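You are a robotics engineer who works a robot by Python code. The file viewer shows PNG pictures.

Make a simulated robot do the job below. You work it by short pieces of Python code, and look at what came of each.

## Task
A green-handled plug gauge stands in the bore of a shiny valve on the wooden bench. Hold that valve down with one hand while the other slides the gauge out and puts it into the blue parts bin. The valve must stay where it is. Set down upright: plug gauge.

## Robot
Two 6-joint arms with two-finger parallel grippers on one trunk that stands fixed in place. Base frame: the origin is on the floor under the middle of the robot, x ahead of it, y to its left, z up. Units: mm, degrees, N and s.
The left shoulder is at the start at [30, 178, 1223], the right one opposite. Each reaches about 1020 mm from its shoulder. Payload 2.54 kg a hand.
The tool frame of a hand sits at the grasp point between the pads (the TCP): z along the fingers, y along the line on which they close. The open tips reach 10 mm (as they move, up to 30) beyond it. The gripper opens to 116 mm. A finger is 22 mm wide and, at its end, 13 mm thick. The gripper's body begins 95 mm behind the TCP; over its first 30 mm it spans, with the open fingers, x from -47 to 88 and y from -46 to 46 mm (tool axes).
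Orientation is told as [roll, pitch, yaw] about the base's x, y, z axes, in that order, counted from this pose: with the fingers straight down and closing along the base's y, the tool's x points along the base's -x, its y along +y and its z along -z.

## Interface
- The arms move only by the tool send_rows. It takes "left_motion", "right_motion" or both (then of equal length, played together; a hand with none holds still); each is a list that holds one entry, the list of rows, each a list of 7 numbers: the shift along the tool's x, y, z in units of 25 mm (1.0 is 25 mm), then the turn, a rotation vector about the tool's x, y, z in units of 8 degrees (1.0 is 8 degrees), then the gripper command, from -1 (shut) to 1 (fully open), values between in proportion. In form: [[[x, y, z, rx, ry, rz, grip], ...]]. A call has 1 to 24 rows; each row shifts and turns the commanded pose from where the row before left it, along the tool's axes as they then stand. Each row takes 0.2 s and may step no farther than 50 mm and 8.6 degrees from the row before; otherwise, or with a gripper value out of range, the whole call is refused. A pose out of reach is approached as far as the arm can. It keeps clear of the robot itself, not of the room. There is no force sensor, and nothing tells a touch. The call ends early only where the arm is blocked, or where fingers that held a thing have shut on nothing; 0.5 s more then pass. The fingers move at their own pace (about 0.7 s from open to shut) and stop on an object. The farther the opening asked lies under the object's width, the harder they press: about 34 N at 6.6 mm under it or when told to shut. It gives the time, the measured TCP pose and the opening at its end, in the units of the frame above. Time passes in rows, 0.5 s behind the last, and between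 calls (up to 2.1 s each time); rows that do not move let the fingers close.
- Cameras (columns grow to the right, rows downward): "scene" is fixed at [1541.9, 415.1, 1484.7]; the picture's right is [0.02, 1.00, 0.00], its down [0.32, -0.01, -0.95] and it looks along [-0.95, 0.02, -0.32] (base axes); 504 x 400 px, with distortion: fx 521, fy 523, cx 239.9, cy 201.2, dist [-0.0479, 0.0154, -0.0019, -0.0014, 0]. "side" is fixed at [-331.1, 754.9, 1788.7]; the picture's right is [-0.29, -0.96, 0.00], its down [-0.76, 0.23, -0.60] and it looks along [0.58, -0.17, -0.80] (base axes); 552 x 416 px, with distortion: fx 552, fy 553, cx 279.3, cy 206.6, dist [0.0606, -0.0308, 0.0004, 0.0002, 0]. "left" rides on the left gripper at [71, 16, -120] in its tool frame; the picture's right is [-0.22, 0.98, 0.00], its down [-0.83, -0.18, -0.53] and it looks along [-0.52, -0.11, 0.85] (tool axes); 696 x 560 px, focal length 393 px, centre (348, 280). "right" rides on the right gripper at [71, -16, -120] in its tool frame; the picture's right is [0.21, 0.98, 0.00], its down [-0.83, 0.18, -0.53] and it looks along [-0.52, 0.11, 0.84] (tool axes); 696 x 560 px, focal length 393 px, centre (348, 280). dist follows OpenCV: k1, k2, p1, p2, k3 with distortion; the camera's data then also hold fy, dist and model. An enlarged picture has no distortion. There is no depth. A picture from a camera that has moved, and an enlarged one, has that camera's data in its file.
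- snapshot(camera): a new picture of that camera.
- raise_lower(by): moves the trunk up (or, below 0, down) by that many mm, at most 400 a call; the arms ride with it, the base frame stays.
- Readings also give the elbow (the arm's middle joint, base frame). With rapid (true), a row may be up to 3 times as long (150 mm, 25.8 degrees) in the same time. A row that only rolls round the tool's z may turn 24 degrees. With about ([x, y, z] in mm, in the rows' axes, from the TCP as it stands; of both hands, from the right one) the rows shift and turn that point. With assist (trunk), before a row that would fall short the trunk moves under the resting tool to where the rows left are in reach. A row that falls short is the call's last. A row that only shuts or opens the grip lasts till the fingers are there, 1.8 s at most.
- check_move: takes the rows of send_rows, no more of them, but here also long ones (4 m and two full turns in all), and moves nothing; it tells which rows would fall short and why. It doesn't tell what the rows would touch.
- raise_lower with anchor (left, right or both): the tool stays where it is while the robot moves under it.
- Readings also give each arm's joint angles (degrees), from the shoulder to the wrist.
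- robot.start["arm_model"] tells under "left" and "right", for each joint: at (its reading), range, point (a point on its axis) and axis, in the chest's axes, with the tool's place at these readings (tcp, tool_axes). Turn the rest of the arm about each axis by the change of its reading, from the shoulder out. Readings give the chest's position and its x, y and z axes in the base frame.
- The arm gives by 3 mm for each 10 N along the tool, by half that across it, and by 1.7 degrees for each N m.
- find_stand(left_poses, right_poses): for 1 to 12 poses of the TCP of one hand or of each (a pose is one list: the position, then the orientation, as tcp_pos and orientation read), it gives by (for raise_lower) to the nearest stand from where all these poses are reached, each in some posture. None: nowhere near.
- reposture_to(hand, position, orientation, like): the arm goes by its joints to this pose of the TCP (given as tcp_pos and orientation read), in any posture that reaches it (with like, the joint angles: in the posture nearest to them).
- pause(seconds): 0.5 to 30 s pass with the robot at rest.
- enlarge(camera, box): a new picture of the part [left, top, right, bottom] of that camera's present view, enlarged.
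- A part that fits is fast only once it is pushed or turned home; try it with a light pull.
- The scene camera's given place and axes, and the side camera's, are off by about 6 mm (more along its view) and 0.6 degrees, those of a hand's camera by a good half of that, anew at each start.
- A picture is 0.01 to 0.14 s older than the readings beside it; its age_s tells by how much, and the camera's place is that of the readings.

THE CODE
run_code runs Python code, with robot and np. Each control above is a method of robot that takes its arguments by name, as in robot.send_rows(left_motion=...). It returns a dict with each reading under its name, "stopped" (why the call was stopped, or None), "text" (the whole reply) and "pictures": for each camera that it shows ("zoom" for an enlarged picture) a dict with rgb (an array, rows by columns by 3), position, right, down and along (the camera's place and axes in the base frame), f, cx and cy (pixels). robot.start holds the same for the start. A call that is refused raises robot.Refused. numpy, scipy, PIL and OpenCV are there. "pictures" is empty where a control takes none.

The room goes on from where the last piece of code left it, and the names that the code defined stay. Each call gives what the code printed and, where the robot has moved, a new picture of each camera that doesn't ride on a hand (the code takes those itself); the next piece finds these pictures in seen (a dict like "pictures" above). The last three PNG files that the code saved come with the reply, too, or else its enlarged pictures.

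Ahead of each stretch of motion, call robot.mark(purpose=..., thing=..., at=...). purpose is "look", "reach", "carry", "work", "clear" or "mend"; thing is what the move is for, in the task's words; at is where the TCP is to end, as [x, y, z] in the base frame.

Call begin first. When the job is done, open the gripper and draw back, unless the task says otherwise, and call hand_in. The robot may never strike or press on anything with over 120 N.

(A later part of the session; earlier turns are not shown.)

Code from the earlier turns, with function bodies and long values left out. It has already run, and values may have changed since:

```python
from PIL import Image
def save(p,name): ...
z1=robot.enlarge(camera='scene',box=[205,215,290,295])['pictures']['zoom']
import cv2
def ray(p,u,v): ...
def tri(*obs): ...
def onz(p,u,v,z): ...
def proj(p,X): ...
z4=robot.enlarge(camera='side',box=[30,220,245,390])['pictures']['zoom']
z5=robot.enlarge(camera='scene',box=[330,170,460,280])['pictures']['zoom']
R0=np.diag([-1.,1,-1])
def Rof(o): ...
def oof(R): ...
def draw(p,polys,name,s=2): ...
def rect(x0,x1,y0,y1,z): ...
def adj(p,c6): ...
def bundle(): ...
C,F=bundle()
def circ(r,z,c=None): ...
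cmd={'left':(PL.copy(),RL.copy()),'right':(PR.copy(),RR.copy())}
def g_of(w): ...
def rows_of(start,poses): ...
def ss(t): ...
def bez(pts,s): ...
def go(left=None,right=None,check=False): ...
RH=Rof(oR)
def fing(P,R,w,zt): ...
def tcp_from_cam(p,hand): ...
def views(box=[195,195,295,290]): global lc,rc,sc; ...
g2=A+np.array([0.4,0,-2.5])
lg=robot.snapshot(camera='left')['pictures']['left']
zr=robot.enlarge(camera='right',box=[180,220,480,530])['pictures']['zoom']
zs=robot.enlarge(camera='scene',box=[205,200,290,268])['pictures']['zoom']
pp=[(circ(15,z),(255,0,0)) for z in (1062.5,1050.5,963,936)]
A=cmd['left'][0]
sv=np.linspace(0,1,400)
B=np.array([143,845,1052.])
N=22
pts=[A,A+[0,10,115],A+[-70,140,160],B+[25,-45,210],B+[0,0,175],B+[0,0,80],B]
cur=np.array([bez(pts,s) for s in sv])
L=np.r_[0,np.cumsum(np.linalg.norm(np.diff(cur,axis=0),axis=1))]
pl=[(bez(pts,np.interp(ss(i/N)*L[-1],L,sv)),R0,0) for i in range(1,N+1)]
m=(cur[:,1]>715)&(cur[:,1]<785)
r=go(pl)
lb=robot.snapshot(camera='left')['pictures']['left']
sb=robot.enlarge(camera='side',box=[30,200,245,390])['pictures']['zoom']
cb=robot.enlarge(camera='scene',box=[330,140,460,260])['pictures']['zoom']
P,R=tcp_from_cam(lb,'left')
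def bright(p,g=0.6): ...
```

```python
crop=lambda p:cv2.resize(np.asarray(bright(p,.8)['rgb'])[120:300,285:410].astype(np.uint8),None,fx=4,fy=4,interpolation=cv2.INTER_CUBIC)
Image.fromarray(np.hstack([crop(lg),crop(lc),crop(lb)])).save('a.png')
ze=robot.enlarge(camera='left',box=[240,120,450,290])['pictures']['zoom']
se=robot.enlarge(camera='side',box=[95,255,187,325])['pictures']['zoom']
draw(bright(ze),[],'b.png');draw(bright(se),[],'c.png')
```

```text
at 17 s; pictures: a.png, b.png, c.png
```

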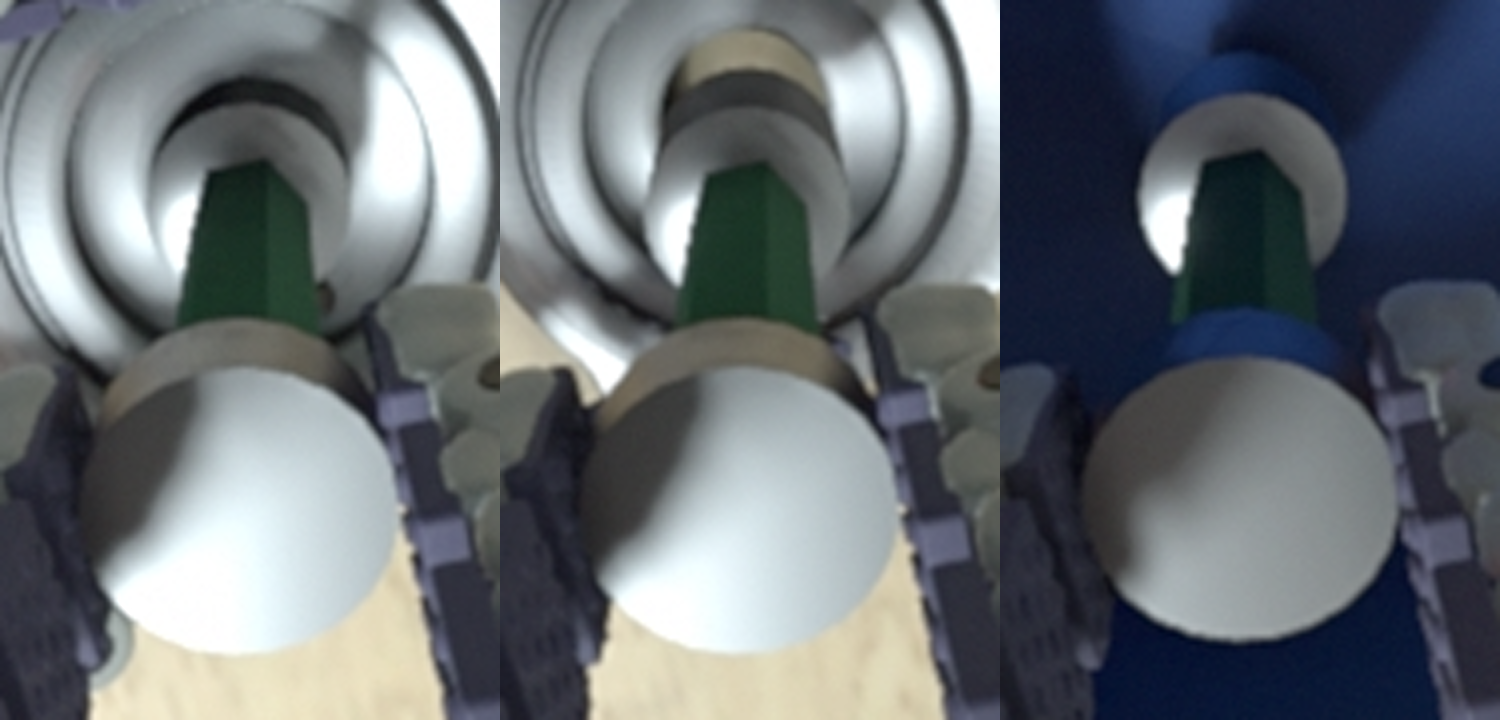

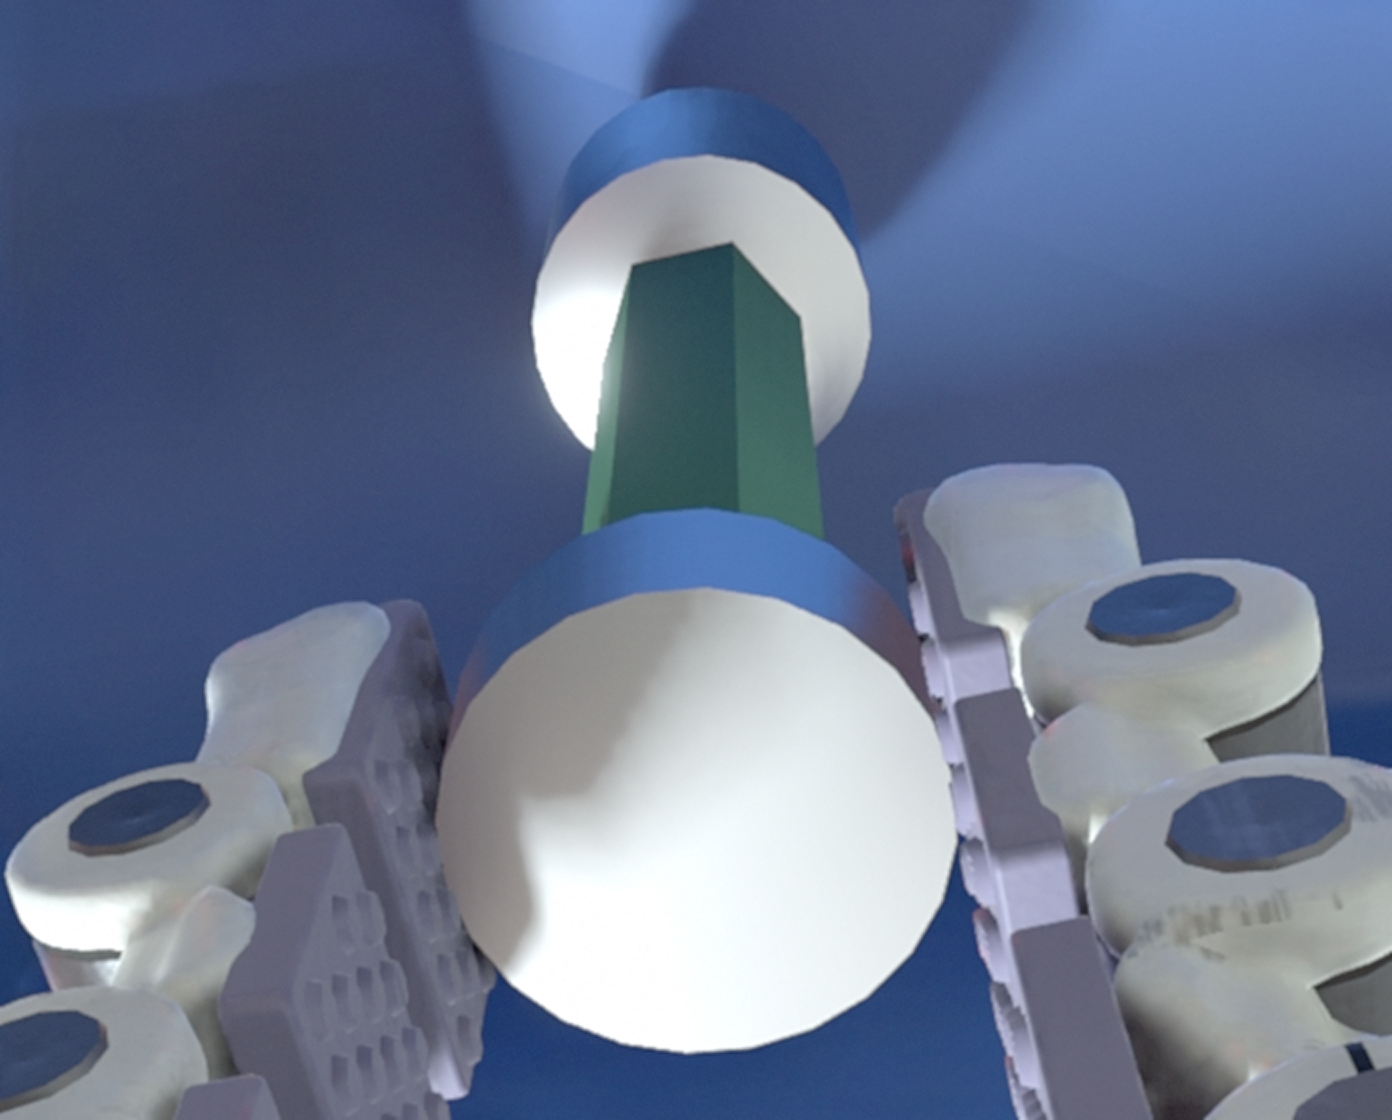

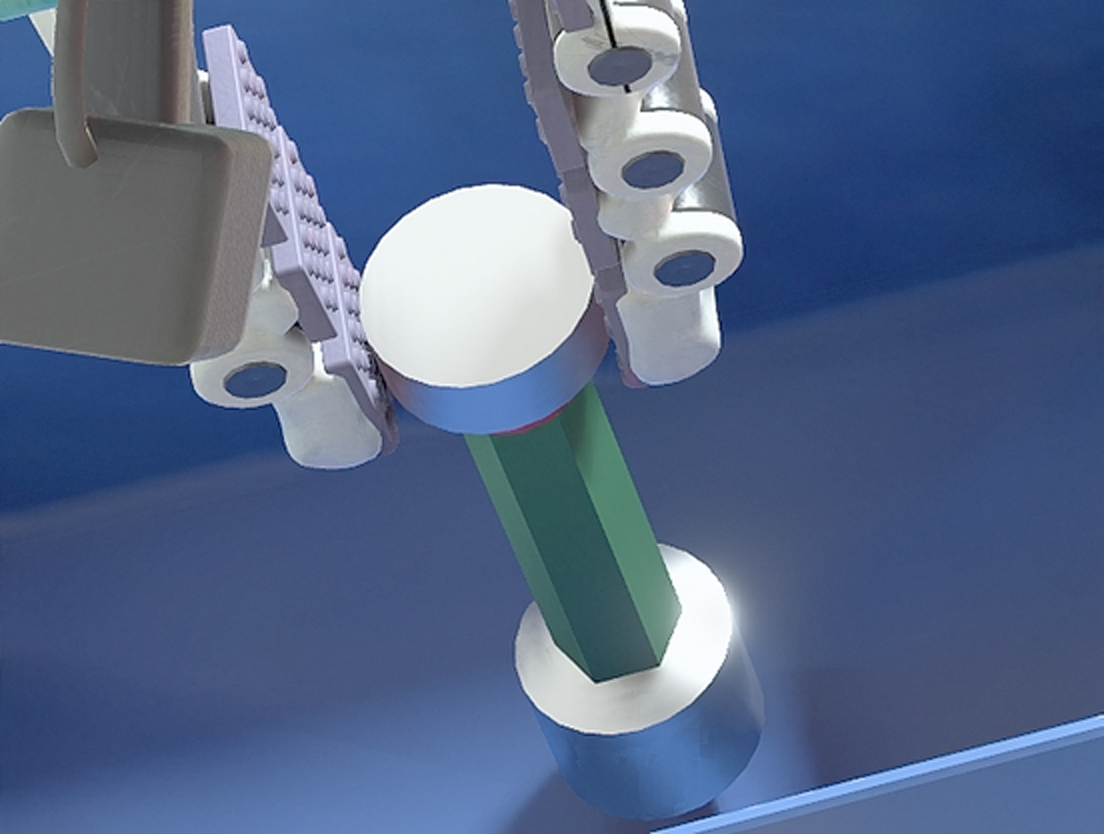

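```python
A=cmd['left'][0]
r=go([(A-[0,0,z],R0,0) for z in (4,9,13,16,18,19)])
ze2=robot.enlarge(camera='left',box=[240,120,450,290])['pictures']['zoom']
se2=robot.enlarge(camera='side',box=[95,255,187,325])['pictures']['zoom']
P,R=tcp_from_cam(ze2,'left');print(P.round(1),oof(R).round(2))
draw(bright(ze2),[],'b.png');draw(bright(se2),[],'c.png')
```

```text
left_motion 6 max step 5.0 0.0
time: 18.1
left_tcp_pos: [140.8, 842.5, 1042.5]
left_orientation: [0.2, 0.1, 0.0]
left_grip_width: 29.6
left_joint angles: [80.5, 52.4, 0.0, 117.1, 0.0, 89.7, -80.5]
left_elbow: [76.6, 453.7, 1440.8]
right_tcp_pos: [372.1, 428.2, 944.0]
right_orientation: [0.0, -61.0, 89.9]
right_grip_width: 65.9
right_joint angles: [-48.9, 64.4, 0.0, 162.3, 49.8, 48.6, -60.9]
right_elbow: [238.0, 59.4, 1375.3]
left joints allow a turn about the tool's z of: [90.0, -250.0]
trunk travel left (down, up): [-271.0, 269.0]
chest position: [1.7, 2.8, 1221.7]
chest axes: [[1.0, 0.0001, -0.0008], [-0.0001, 1.0, -0.0018], [0.0008, 0.0018, 1.0]]
[ 141.8  843.  1040.1] [ 0.29  0.08 -0.  ]
at 18 s; pictures: scene, side, b.png, c.png
```

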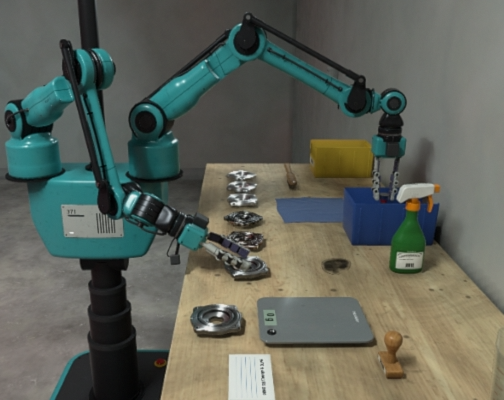

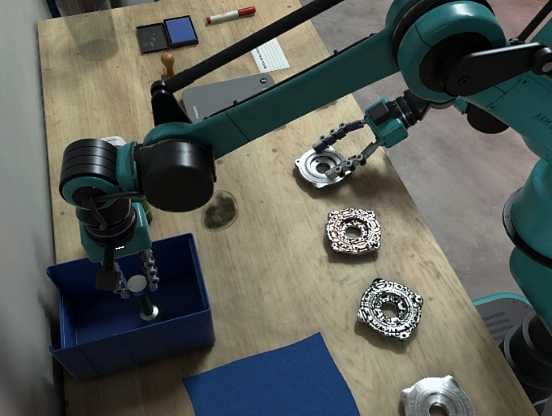

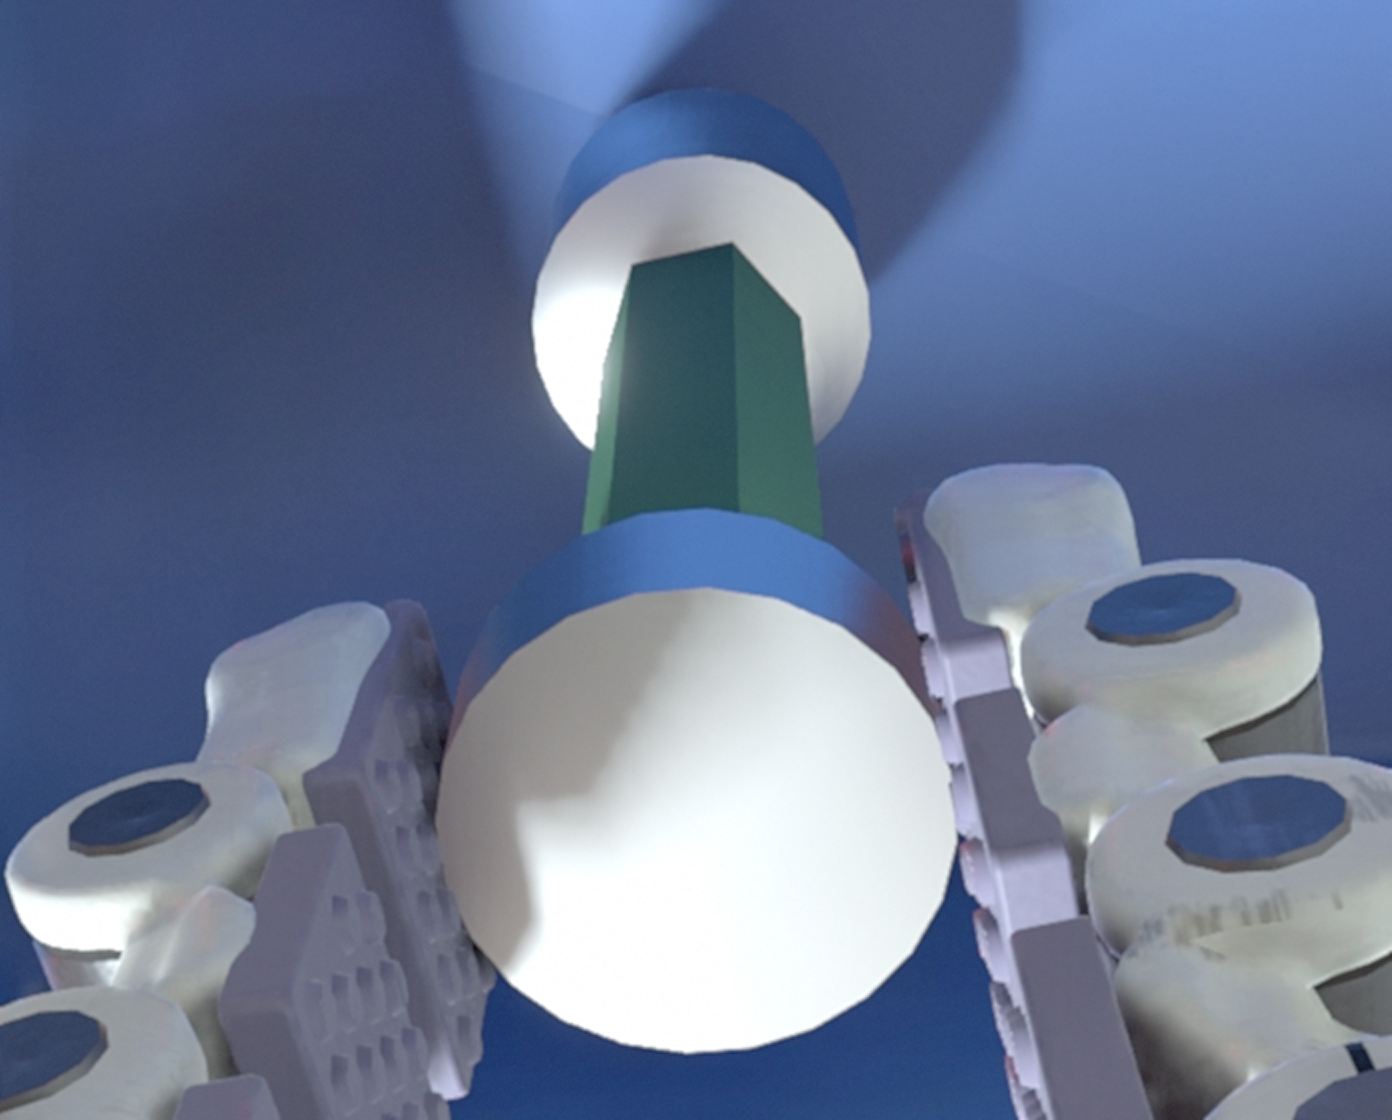

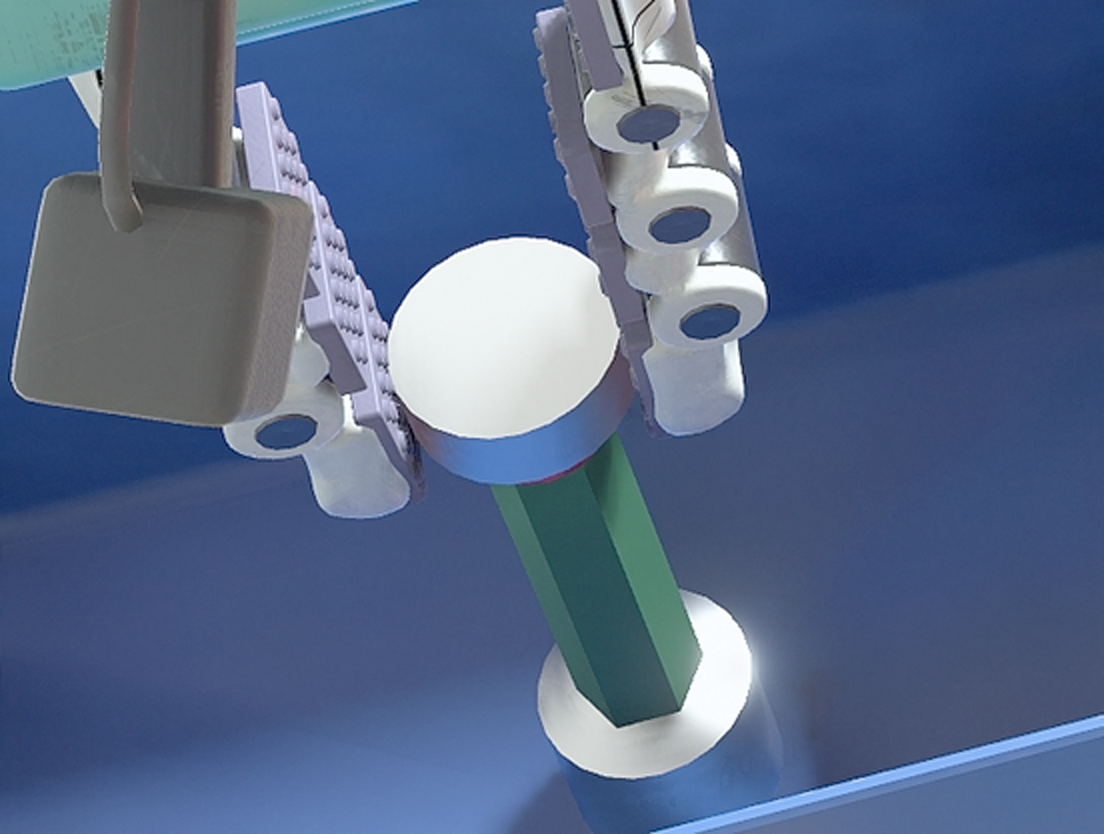

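```python
A=cmd['left'][0];endL=A+np.array([15,-60,135])
robot.mark(purpose='clear',thing='plug gauge',at=[float(a) for a in endL])
r=go([(A,R0,60)])
if r['left_grip_width']>52:
    Ar=cmd['right'][0];endR=Ar+np.array([10,-95,105]);N=11
    pl=[(bez([A,A+[0,0,70],A+[0,0,115],endL],ss(i/N)),R0,60) for i in range(1,N+1)]
    pr=[(bez([Ar,Ar+[0,0,45],Ar+[0,-30,75],endR],ss(i/N)),RH,66) for i in range(1,N+1)]
    c=go(pl,pr,check=True)
    if 'every row' in c['text']: r=go(pl,pr)
f1=robot.enlarge(camera='side',box=[30,220,245,390])['pictures']['zoom']
f2=robot.enlarge(camera='scene',box=[205,215,290,295])['pictures']['zoom']
f3=robot.enlarge(camera='scene',box=[330,170,460,280])['pictures']['zoom']
f4=robot.snapshot(camera='left')['pictures']['left']
Image.fromarray(np.hstack([bright(z4)['rgb'],bright(f1)['rgb']]).astype(np.uint8)).save('a.png')
Image.fromarray(np.vstack([np.hstack([z1['rgb'],f2['rgb']]),np.hstack([z5['rgb'],f3['rgb']])]).astype(np.uint8)).save('b.png')
save(bright(f4),'c.png')
```

```text
left_motion 1 max step 0.0 0.0
time: 18.9
left_tcp_pos: [142.5, 843.2, 1036.3]
left_orientation: [0.1, 0.1, 0.0]
left_grip_width: 59.5
left_joint angles: [80.5, 52.8, 0.0, 117.7, 0.0, 89.7, -80.5]
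left_elbow: [77.5, 456.8, 1438.7]
right_tcp_pos: [372.1, 428.3, 944.1]
right_orientation: [0.0, -60.9, 89.8]
right_grip_width: 65.9
right_joint angles: [-48.8, 64.3, 0.0, 162.3, 49.9, 48.6, -60.9]
right_elbow: [238.0, 59.4, 1375.3]
left joints allow a turn about the tool's z of: [90.0, -250.0]
trunk travel left (down, up): [-271.0, 269.0]
chest position: [1.6, 3.8, 1221.2]
chest axes: [[1.0, -0.0001, -0.001], [0.0001, 1.0, -0.0026], [0.001, 0.0026, 1.0]]
left_motion 11 max step 20.7 0.0
right_motion 11 max step 20.4 0.0
every row is in reach
left_motion 11 max step 20.7 0.0
right_motion 11 max step 20.4 0.0
time: 21.5
left_tcp_pos: [157.0, 783.5, 1170.7]
left_orientation: [0.1, 0.1, 0.0]
left_grip_width: 59.5
left_joint angles: [78.3, 34.7, 0.0, 106.7, 0.0, 89.7, -78.3]
left_elbow: [72.0, 375.6, 1511.7]
right_tcp_pos: [381.2, 333.9, 1044.8]
right_orientation: [0.0, -60.1, 89.8]
right_grip_width: 65.2
right_joint angles: [-40.3, 44.2, 0.0, 160.0, 53.1, 55.6, -67.1]
right_elbow: [217.7, -16.4, 1476.5]
left joints allow a turn about the tool's z of: [90.0, -250.0]
right joints allow a turn about the tool's z of: [240.0, -100.0]
trunk travel left (down, up): [-271.0, 269.0]
chest position: [2.6, 3.6, 1221.0]
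chest axes: [[1.0, 0.0, -0.0018], [0.0, 1.0, -0.003], [0.0018, 0.003, 1.0]]
at 22 s; pictures: scene, side, a.png, b.png, c.png
```

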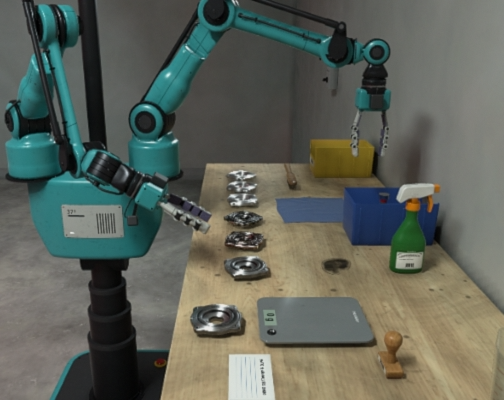

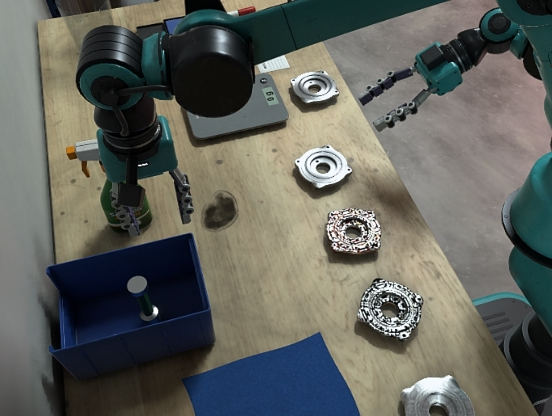

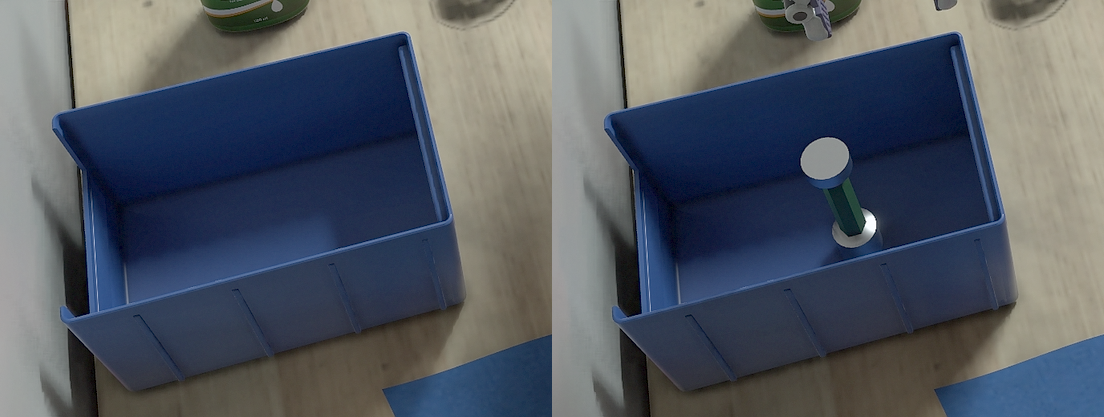

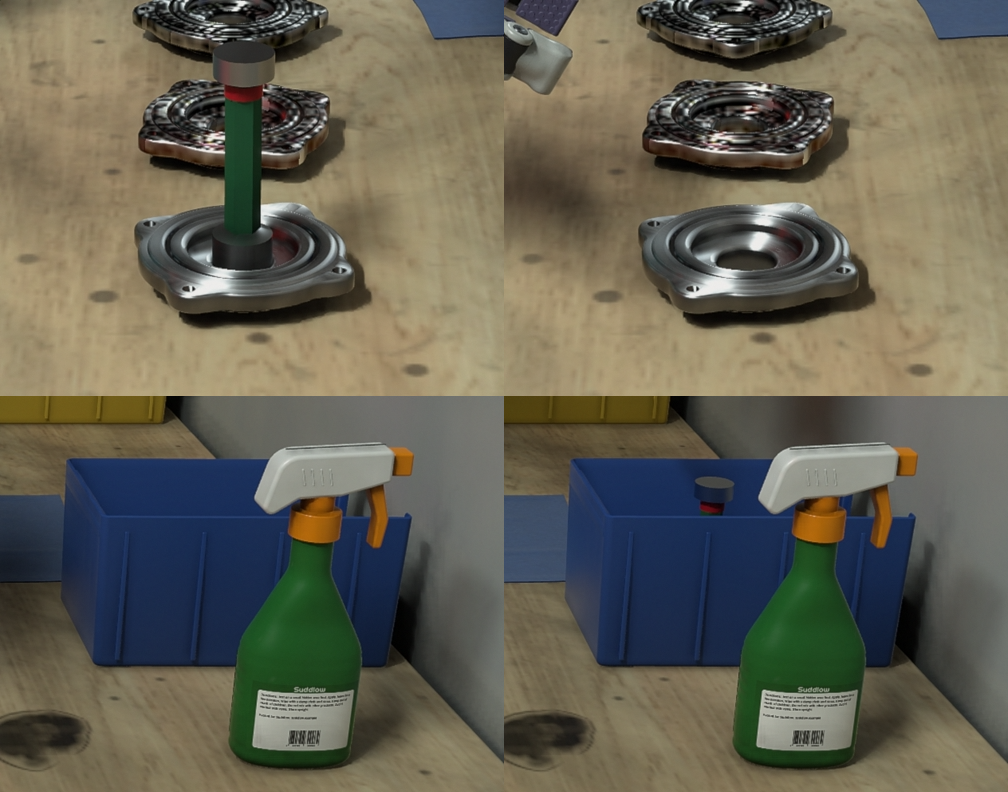

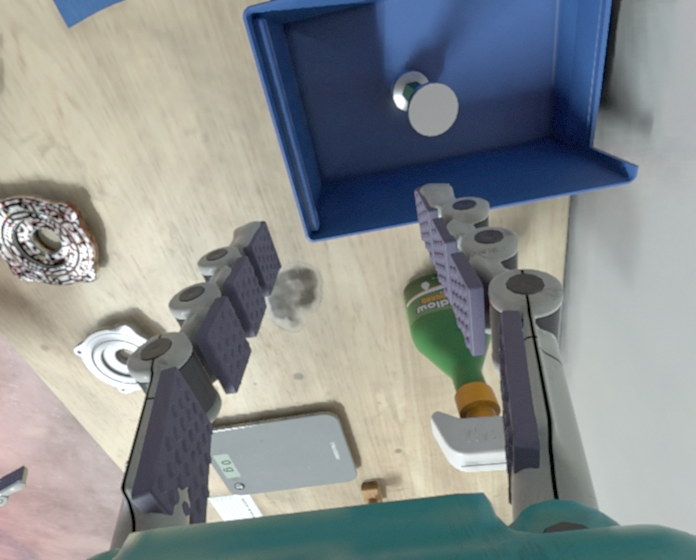

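Request:
hand_in()

```text
Handed in.
```

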